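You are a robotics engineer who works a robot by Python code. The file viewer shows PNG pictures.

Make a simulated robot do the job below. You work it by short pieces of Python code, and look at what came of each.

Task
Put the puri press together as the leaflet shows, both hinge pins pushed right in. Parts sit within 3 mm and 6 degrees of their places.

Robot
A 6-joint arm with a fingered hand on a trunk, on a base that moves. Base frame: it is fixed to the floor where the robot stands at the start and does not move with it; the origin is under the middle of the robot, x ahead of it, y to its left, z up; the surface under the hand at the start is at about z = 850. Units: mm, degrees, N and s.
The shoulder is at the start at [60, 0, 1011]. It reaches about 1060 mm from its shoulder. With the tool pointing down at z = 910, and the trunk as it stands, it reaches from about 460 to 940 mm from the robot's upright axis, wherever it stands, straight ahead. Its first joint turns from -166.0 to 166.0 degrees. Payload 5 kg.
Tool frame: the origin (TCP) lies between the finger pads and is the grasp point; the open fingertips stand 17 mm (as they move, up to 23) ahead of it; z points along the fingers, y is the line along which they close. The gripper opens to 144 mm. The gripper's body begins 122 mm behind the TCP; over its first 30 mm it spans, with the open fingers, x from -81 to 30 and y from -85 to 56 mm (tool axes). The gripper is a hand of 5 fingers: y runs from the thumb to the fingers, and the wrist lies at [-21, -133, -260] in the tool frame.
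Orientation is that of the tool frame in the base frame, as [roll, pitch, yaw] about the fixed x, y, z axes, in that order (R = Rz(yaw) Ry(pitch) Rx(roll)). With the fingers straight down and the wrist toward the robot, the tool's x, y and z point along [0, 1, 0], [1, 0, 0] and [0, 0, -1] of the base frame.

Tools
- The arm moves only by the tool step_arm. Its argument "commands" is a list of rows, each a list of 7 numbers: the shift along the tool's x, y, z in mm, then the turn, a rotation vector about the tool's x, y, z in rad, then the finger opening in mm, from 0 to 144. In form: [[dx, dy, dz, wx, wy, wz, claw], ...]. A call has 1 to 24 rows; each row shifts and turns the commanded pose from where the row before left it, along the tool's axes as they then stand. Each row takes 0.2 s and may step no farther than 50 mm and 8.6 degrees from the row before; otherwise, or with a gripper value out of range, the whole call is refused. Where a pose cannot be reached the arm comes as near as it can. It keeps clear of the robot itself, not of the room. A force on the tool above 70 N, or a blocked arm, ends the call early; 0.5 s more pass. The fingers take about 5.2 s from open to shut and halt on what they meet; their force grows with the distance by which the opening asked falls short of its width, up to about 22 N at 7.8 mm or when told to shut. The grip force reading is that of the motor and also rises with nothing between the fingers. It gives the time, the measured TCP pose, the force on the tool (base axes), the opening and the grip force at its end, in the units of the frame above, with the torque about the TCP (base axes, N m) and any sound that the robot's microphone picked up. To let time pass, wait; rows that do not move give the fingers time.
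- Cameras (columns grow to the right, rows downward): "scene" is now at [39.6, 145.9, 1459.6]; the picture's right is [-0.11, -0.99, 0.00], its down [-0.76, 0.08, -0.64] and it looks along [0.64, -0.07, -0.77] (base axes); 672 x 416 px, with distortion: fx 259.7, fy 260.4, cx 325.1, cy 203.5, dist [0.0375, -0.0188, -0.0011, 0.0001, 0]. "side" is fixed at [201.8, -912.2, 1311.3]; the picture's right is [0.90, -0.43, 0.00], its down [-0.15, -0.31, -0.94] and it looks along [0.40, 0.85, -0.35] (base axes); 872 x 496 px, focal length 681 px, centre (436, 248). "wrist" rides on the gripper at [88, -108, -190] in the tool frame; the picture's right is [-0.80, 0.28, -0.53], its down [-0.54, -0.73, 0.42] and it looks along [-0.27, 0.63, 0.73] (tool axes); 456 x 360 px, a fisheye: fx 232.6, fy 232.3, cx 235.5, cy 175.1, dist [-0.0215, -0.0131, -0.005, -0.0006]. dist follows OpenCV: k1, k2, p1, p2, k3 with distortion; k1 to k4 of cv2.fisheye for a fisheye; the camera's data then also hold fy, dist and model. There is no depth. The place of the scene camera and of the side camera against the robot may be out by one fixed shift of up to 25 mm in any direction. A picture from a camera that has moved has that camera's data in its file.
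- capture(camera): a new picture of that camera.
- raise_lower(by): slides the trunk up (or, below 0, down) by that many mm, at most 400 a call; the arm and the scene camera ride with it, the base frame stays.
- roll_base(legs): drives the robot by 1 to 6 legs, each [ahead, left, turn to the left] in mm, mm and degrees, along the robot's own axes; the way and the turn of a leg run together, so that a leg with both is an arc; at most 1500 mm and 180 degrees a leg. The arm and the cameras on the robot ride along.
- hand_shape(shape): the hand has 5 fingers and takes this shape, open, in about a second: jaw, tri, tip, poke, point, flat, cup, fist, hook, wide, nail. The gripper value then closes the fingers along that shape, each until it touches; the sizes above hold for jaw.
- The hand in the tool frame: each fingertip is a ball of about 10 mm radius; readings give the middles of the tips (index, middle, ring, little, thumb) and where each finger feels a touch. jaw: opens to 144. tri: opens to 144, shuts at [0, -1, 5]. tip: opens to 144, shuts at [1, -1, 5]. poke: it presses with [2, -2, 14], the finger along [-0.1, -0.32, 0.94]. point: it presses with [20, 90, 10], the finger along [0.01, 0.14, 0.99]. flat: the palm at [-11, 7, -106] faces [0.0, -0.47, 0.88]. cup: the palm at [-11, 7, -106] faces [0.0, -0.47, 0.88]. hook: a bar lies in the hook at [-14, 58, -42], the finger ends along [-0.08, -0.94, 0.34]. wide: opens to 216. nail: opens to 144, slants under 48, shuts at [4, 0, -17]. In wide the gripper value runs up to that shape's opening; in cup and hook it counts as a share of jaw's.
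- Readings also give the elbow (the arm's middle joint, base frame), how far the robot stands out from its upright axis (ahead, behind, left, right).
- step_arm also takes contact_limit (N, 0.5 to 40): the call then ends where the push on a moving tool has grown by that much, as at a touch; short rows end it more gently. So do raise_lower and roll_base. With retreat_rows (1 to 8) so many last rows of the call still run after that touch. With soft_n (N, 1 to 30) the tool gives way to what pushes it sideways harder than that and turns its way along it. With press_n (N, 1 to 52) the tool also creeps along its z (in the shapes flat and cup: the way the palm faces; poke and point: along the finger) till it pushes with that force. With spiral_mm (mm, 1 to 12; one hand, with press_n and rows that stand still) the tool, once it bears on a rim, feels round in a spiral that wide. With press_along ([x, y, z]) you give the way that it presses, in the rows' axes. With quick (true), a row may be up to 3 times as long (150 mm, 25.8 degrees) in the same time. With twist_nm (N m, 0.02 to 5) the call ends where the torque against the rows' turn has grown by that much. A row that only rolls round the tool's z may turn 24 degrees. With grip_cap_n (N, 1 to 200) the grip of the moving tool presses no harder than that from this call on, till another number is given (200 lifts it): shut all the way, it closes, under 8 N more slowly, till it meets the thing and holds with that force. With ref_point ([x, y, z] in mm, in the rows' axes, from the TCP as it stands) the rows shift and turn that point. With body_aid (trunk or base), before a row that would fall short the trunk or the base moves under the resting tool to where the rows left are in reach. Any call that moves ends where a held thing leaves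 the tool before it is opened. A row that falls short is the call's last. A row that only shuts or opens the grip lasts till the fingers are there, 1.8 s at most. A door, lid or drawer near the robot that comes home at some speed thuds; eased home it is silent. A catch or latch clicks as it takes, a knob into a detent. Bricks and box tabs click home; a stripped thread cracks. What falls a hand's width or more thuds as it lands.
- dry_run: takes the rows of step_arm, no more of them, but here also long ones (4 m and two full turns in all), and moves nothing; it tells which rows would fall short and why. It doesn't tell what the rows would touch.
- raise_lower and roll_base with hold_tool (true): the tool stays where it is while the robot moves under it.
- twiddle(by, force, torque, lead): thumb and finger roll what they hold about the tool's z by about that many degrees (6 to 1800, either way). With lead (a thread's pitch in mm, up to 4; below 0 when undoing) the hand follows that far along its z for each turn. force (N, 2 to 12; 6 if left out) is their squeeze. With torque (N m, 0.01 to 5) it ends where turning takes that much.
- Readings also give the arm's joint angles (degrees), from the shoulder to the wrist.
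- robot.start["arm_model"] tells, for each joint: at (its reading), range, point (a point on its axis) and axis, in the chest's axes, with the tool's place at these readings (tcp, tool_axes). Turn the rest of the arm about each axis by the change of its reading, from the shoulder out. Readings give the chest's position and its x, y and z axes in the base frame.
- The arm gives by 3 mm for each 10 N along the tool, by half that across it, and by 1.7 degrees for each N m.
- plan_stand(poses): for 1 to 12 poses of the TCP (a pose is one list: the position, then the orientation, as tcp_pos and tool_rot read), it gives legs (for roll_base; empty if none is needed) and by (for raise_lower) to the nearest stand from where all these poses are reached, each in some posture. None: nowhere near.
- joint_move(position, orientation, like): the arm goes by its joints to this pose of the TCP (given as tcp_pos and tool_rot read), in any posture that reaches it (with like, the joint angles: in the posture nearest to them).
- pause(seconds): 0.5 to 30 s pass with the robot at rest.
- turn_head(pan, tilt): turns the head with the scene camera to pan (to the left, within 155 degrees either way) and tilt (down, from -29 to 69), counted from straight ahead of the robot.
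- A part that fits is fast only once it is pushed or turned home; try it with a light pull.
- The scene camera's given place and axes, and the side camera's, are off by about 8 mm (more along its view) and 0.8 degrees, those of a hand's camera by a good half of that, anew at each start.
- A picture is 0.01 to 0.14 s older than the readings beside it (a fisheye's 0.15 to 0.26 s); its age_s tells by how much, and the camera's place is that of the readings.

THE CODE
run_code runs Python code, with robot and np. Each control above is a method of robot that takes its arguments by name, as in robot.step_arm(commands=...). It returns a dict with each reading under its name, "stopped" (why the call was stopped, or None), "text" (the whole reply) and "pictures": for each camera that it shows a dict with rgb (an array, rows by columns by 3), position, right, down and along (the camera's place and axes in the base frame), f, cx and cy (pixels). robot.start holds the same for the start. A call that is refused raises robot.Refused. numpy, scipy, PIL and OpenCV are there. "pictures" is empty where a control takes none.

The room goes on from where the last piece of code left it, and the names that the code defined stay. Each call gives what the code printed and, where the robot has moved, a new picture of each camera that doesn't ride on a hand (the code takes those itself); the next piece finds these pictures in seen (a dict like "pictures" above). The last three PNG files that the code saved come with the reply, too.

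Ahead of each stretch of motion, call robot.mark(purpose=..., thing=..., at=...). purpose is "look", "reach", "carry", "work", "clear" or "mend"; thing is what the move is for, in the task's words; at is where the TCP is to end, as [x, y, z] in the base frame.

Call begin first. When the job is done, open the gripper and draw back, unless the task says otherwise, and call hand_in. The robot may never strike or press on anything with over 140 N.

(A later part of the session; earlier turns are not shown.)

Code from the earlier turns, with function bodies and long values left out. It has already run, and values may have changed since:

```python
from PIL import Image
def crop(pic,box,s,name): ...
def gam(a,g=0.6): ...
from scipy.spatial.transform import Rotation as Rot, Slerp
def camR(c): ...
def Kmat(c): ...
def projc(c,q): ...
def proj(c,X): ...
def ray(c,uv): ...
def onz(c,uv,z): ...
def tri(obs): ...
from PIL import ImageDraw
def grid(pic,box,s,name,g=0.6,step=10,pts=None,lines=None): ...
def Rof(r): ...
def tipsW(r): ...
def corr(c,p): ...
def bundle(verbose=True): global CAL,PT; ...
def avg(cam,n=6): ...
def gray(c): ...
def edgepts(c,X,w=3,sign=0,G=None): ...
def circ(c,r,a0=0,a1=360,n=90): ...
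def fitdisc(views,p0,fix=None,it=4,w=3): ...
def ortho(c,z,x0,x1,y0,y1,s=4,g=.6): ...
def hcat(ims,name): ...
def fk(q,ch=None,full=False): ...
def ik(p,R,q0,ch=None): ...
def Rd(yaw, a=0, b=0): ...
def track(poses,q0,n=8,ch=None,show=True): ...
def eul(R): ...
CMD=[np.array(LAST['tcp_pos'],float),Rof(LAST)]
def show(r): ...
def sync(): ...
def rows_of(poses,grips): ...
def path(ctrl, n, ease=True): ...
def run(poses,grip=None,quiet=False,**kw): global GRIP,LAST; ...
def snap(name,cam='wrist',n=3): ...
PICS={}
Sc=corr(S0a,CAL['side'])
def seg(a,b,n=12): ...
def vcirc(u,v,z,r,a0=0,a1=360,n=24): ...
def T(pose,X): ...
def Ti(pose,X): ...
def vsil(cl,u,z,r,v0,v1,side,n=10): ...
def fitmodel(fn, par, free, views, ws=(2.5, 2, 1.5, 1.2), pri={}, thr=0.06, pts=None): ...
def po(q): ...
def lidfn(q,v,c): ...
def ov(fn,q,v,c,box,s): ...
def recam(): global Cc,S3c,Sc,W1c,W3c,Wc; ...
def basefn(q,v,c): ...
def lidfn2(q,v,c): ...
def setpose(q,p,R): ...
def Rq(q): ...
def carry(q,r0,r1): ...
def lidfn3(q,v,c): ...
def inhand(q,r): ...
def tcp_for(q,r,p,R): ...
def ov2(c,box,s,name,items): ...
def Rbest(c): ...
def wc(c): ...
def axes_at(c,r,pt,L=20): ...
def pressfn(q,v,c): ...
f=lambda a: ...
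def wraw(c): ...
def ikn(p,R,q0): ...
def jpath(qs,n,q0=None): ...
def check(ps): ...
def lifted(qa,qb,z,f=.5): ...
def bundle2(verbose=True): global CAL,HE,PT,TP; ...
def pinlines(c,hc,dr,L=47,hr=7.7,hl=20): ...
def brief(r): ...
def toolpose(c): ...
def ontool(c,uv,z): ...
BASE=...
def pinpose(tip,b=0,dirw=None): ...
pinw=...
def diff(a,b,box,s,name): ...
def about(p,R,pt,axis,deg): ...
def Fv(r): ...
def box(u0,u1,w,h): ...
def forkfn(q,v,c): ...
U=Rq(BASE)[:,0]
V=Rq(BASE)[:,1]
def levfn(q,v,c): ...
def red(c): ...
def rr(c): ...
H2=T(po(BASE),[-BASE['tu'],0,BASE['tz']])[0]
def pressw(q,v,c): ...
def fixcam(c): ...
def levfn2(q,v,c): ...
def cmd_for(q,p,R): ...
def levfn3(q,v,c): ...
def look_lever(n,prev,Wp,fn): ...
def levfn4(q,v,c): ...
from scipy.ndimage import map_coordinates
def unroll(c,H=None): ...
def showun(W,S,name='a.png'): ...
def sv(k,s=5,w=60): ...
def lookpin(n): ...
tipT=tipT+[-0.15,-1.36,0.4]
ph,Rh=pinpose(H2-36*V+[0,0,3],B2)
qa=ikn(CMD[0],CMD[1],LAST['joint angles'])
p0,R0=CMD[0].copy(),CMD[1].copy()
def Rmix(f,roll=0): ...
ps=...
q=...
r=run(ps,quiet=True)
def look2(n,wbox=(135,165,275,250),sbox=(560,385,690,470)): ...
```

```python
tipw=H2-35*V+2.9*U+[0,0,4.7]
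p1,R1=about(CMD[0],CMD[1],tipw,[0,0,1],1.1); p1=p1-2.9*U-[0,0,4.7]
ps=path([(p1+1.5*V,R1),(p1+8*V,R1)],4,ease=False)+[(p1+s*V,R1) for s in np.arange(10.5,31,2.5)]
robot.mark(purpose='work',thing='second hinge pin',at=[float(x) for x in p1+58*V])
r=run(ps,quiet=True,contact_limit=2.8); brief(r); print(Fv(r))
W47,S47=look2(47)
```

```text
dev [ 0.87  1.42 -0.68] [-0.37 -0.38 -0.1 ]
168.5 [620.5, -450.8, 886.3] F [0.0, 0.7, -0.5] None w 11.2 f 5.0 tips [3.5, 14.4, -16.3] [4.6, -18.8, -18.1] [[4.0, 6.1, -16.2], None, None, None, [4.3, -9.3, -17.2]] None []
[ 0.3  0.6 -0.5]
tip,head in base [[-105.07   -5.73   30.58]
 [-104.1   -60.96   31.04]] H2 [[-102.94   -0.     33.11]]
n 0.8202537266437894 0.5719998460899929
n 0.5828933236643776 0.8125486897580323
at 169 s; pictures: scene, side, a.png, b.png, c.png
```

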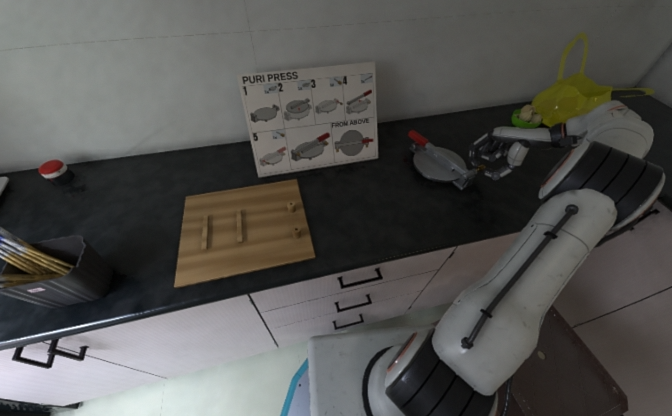

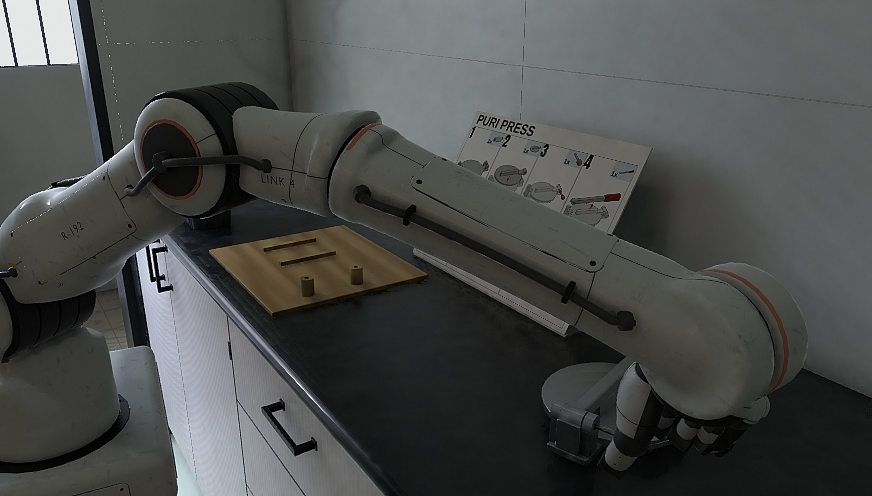

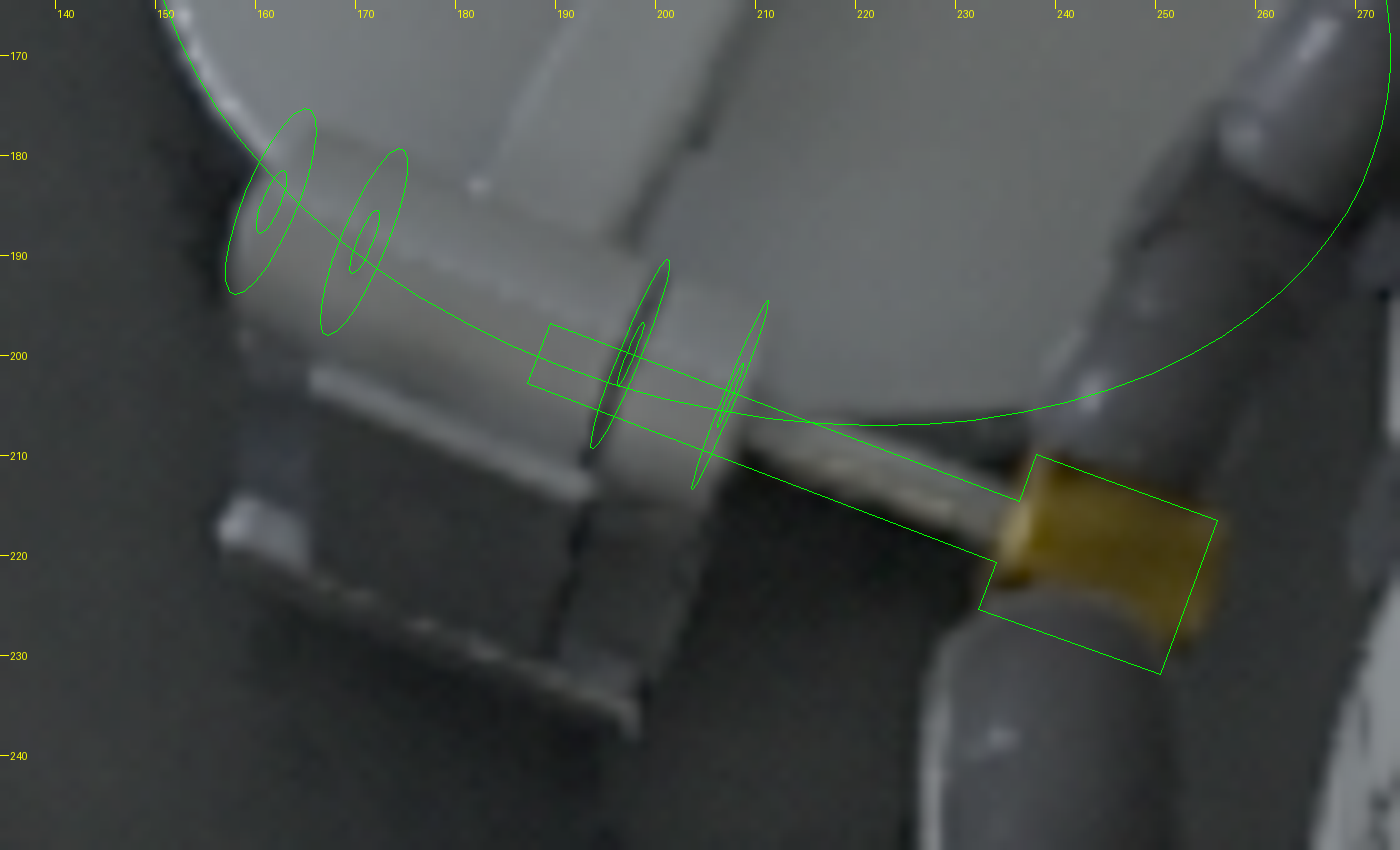

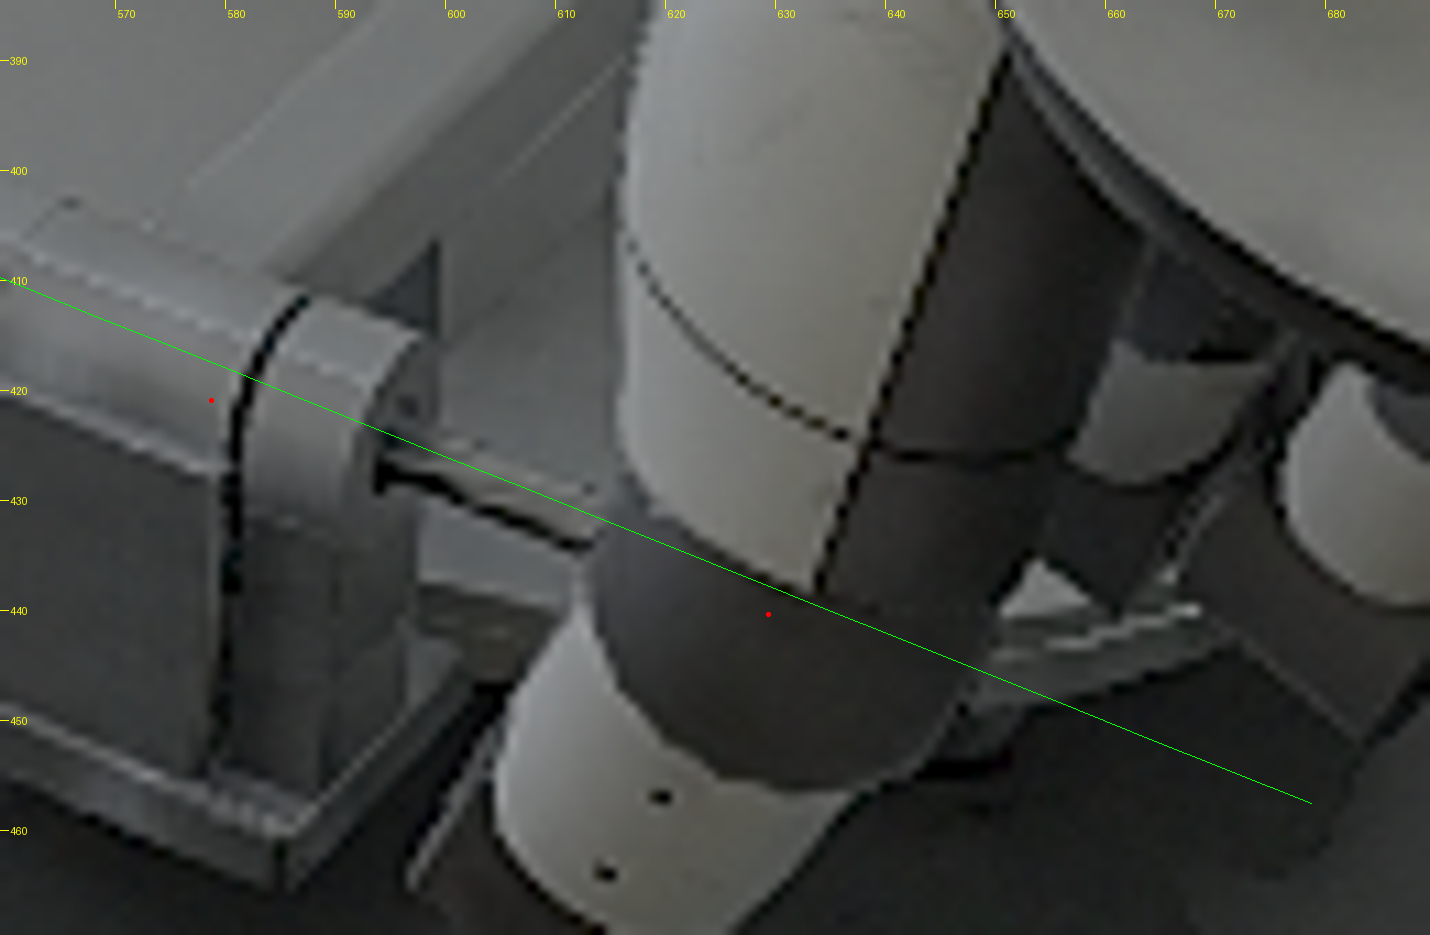

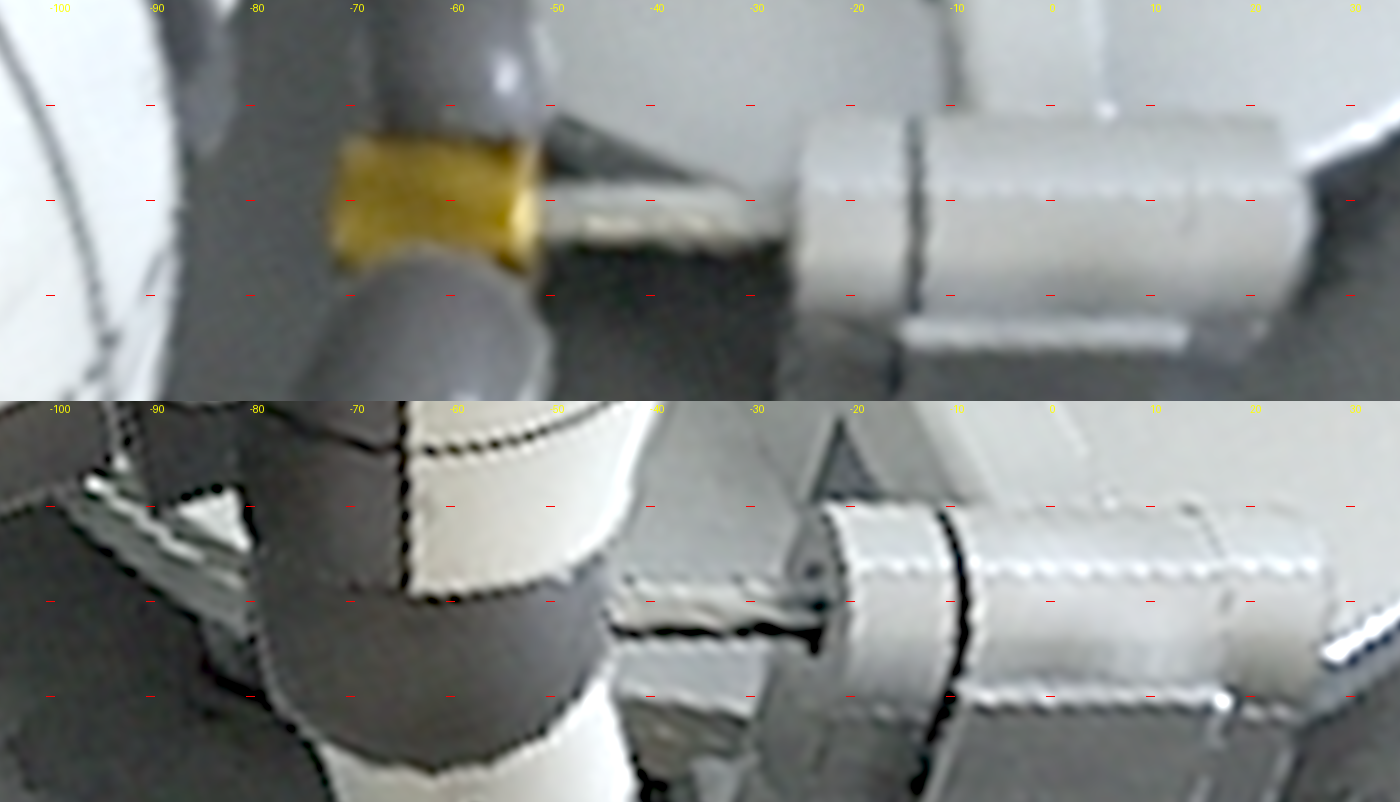

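```python
p1,R1=CMD[0]+[0,0,0.4],CMD[1].copy()
ps=[(p1+s*V,R1) for s in list(np.arange(2.5,22.6,2.5))+[24,25,25.8,26.5,27.2,27.9,28.6]]
robot.mark(purpose='work',thing='second hinge pin',at=[float(x) for x in p1+27*V])
r=run(ps,quiet=True,contact_limit=2.8); brief(r); print(Fv(r)); print(Ti(po(BASE),[r['tcp_pos'],p1]))
W48,S48=look2(48)
```

```text
dev [ 1.68 -1.24  0.02] [-0.37 -0.38 -0.1 ]
172.2 [608.9, -427.7, 887.4] F [1.3, -3.0, 0.1] None w 10.8 f 5.2 tips [3.5, 14.4, -16.3] [2.5, -18.3, -18.1] [[4.0, 5.6, -16.4], None, None, None, [6.1, -10.3, -13.2]] stopped in row 16: the force on the tool changed by as much as was asked; the commanded pose now lies on the row's line, as far along as the tool got []
[-0.1 -3.3  0.1]
[[-101.33  -30.85   15.36]
 [-102.3   -57.6    15.35]]
tip,head in base [[-105.45   20.52   30.92]
 [-104.45  -34.71   31.25]] H2 [[-102.94   -0.     33.11]]
n 0.8200230807657267 0.5723304526333424
n 0.5828933236643776 0.8125486897580323
at 172 s; pictures: scene, side, a.png, b.png, c.png
```

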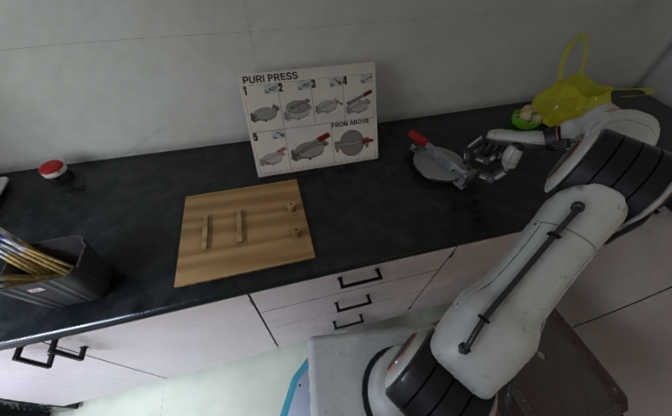

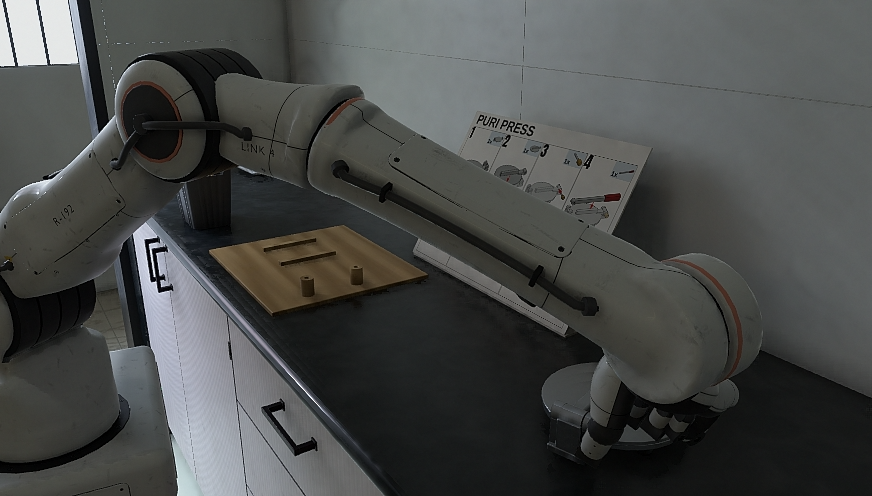

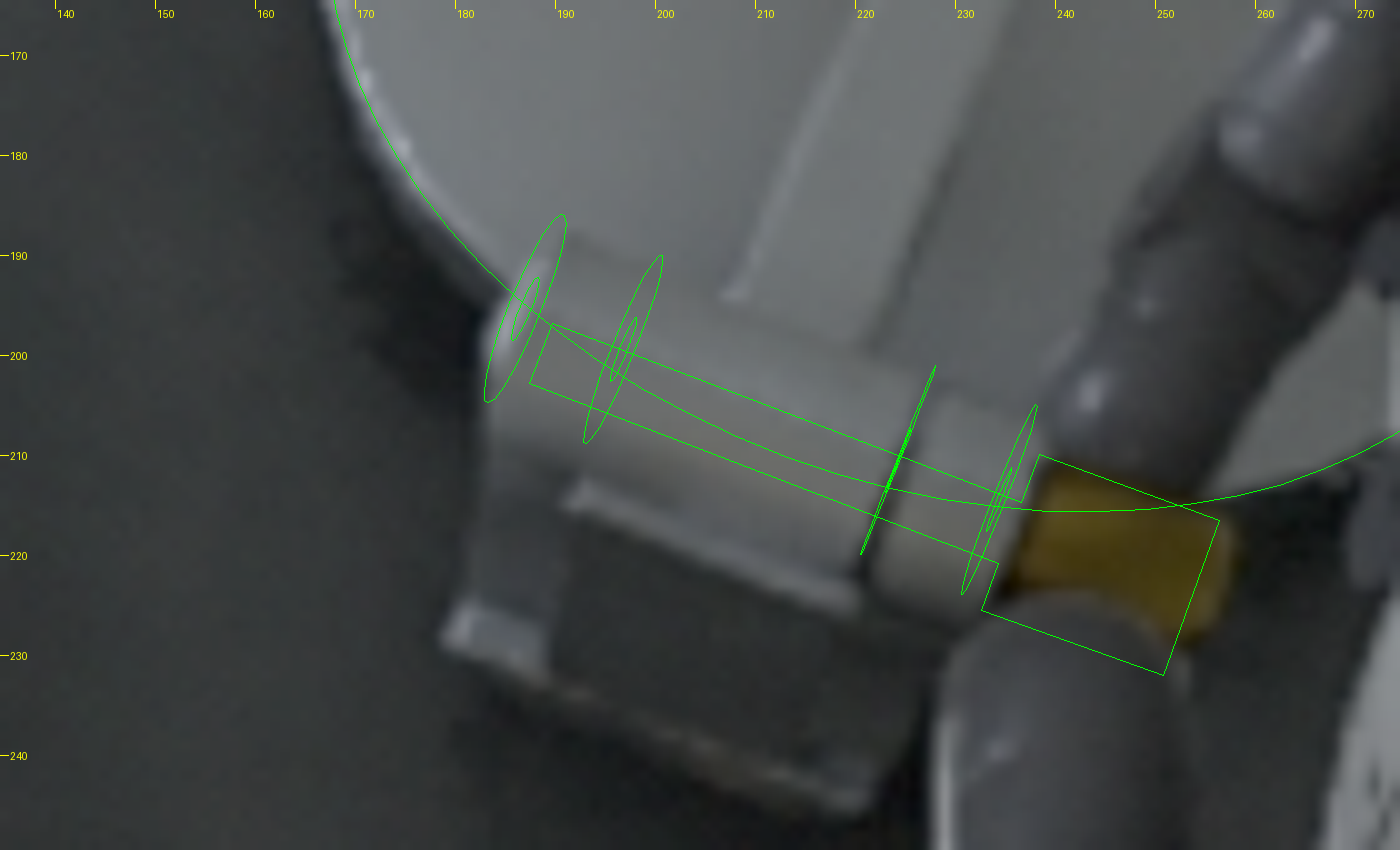

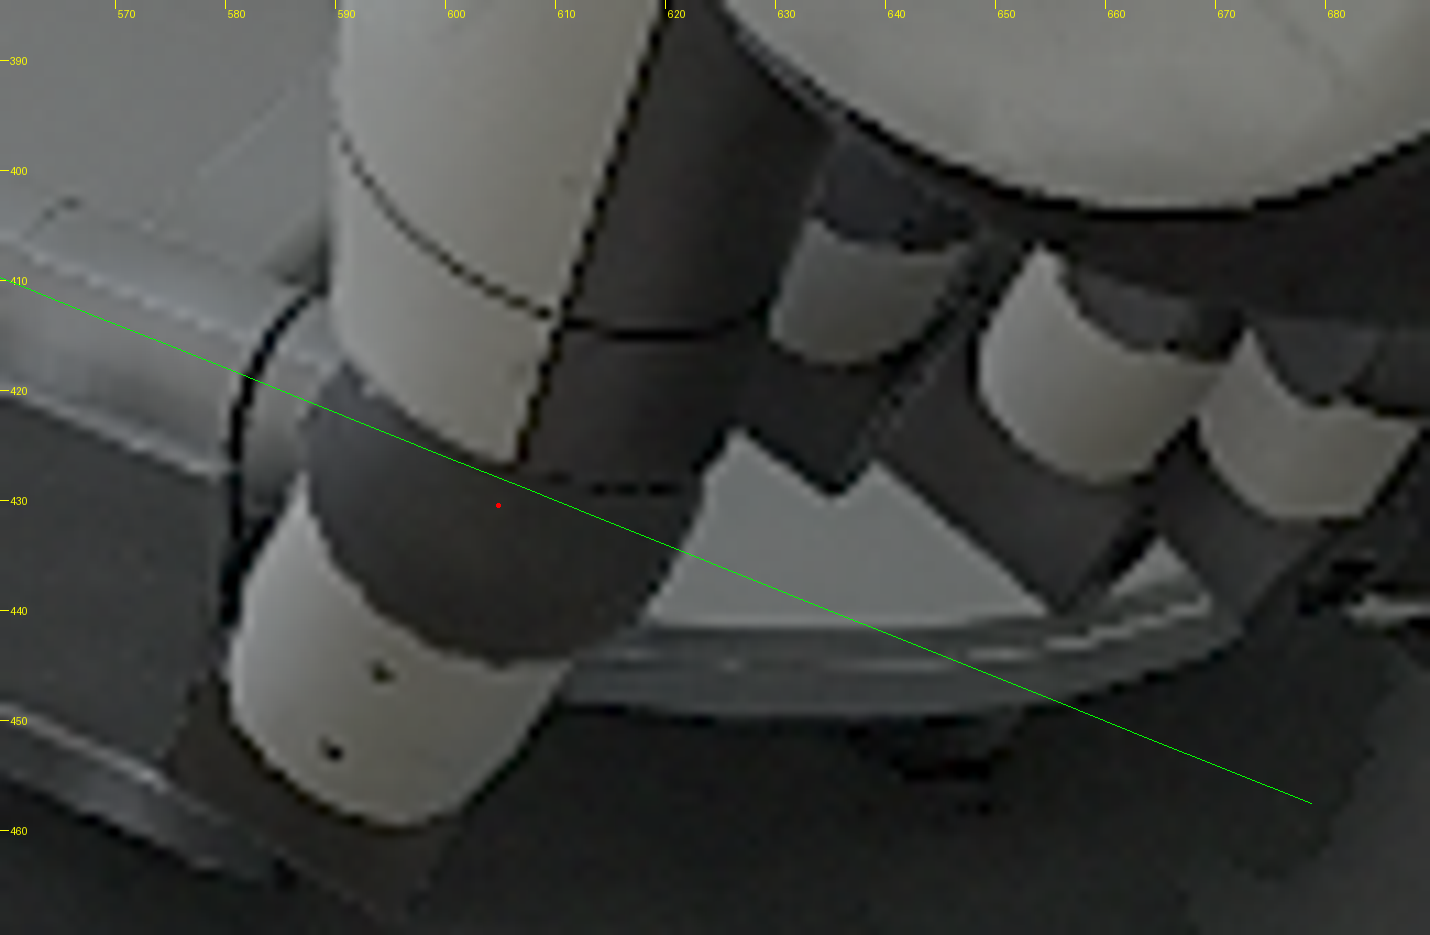

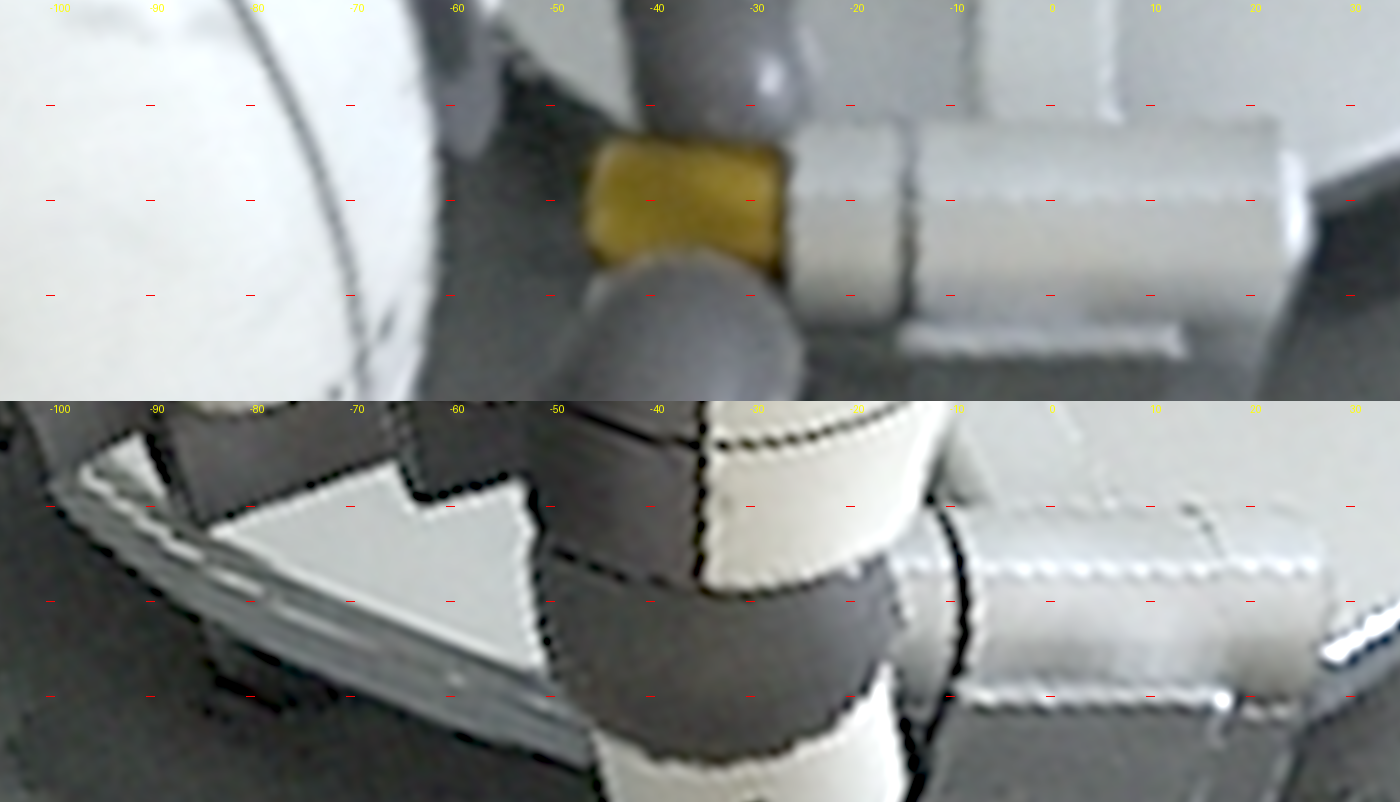

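```python
robot.mark(purpose='clear',thing='second hinge pin',at=[float(x) for x in CMD[0]+[0,0,100]])
r=run([(CMD[0],CMD[1])],grip=28,quiet=True); brief(r); print(Fv(r))
W49,S49=look2(49)
hcat([grid(W49,(215,190,270,245),13,None),grid(PICS['W25'],(215,190,270,245),13,None)],'b.png')
```

```text
dev [-0.1  0.5 -0.2] [0. 0. 0.]
173.9 [608.8, -427.2, 887.2] F [-1.1, -0.3, -0.4] [0.37, -0.67, 0.13] w 27.6 f 0.0 tips [3.6, 24.3, -16.2] [2.7, -24.9, -18.3] None None []
[ 0.  -0.8  0.1]
tip,head in base [[-104.6    21.73   31.82]
 [-103.62  -33.51   32.16]] H2 [[-102.94   -0.     33.11]]
n 0.8228743901774459 0.5682233170066998
n 0.5828933236643776 0.8125486897580323
at 174 s; pictures: scene, side, a.png, c.png, b.png
```

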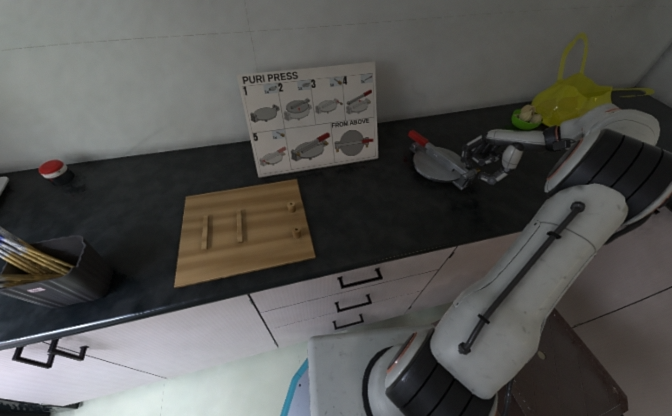

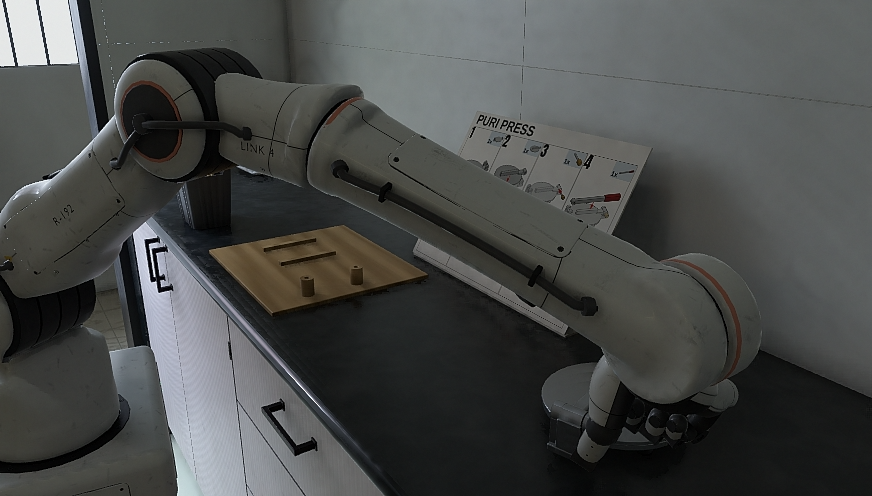

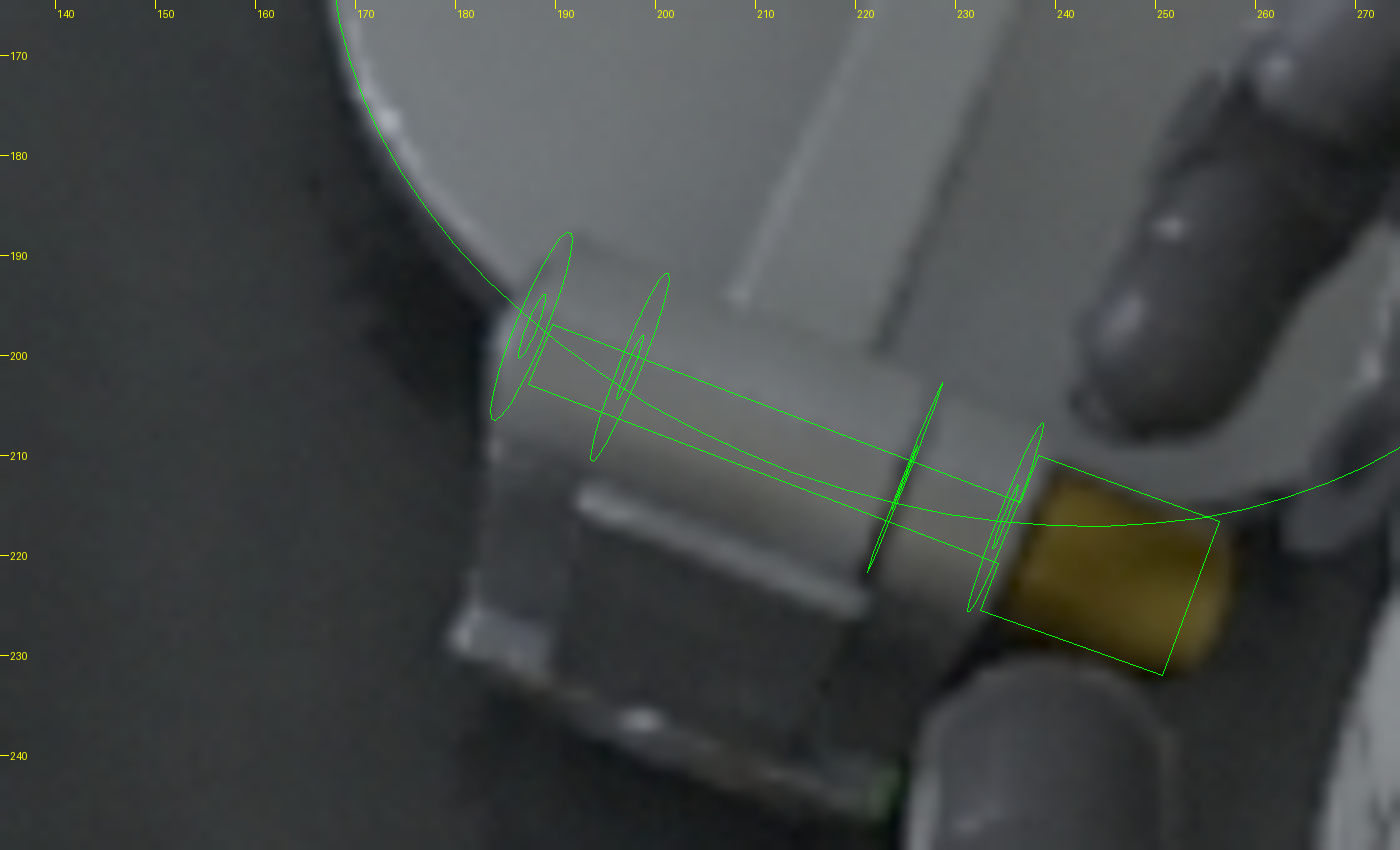

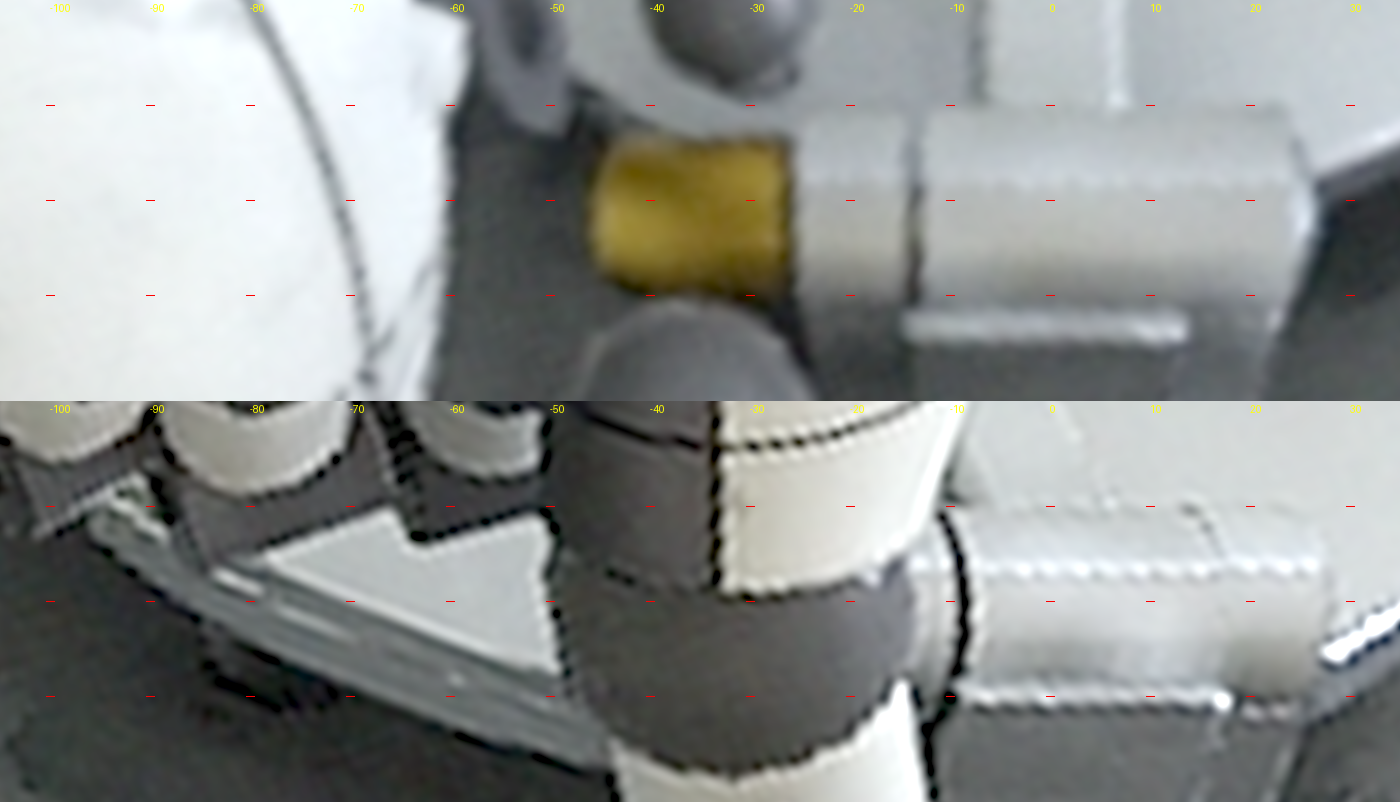

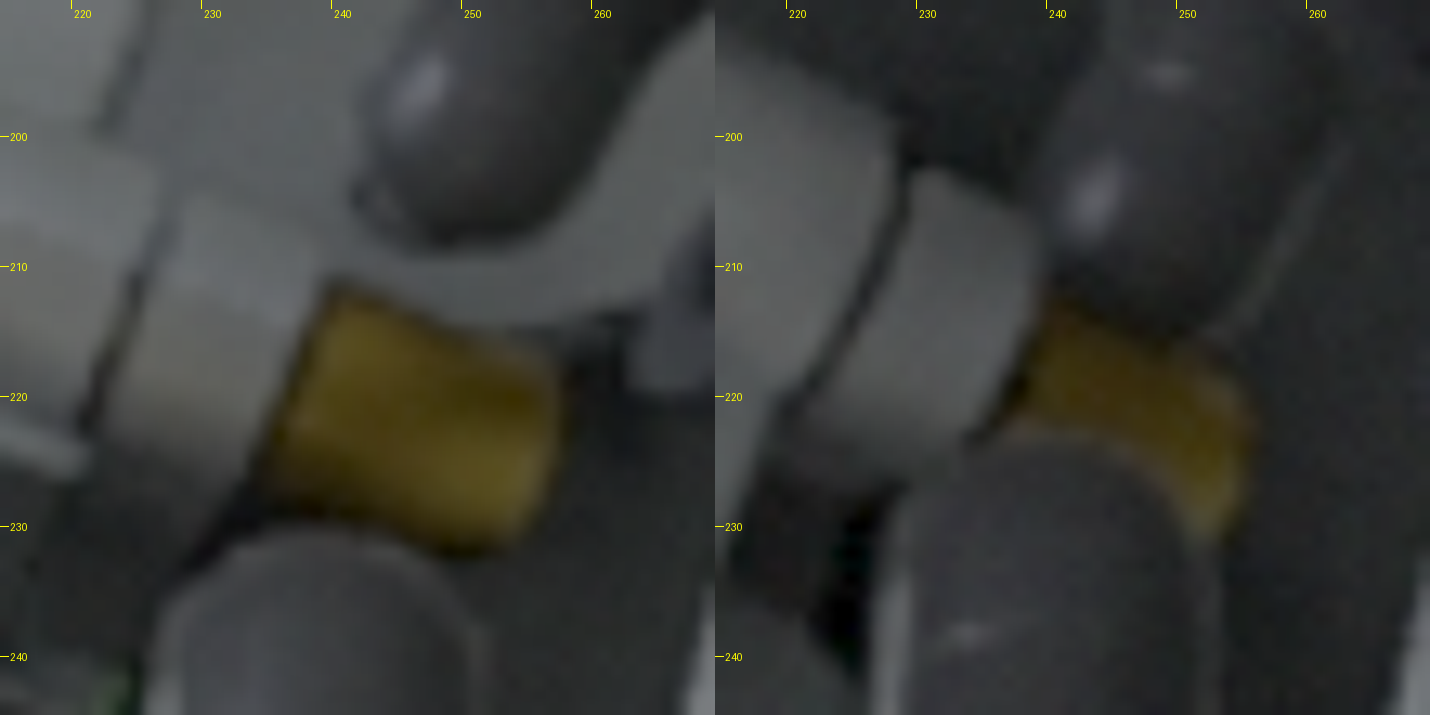

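```python
p0,R0=CMD[0].copy(),CMD[1].copy()
pe=np.array([560,-330,1040.]); Re=Rd(110,0,-5)
ps=path([(p0+[0,0,25]-1*V,R0),(p0+[0,0,80],R0),(pe,Re)],11); check(ps)
robot.mark(purpose='clear',thing='second hinge pin',at=[float(x) for x in pe])
r=run(ps,grip=list(np.linspace(30,46,11)),quiet=True); brief(r)
S50=snap('S50','side',n=4); C50=snap('C50','scene',n=3); W50=snap('W50',n=3)
grid(S50,(520,315,720,470),6.5,'a.png'); grid(S50,(410,105,660,340),5,'b.png'); grid(W50,(0,0,456,360),3,'c.png',step=50)
```

```text
max step 26.346938225246884 3.4665065071026264
[ 609. -428.  908.] [174. -19. 117.] minz 888 leaflet plane 112
[ 605. -420.  959.] [175. -18. 117.] minz 939 leaflet plane 142
[ 590. -389.  992.] [175. -12. 114.] minz 971 leaflet plane 175
[ 574. -357. 1019.] [175.  -5. 112.] minz 998 leaflet plane 202
[ 562. -333. 1038.] [175.  -1. 110.] minz 1017 leaflet plane 218
dev [-0.6  0.4 -0.4] [ 0.21  0.29 -0.2 ]
177.2 [559.4, -329.6, 1039.6] F [0.1, -0.2, 0.1] None w 44.3 f 0.0 tips [1.9, 32.9, -15.9] [2.2, -34.3, -17.4] None None []
at 177 s; pictures: scene, side, a.png, b.png, c.png
```

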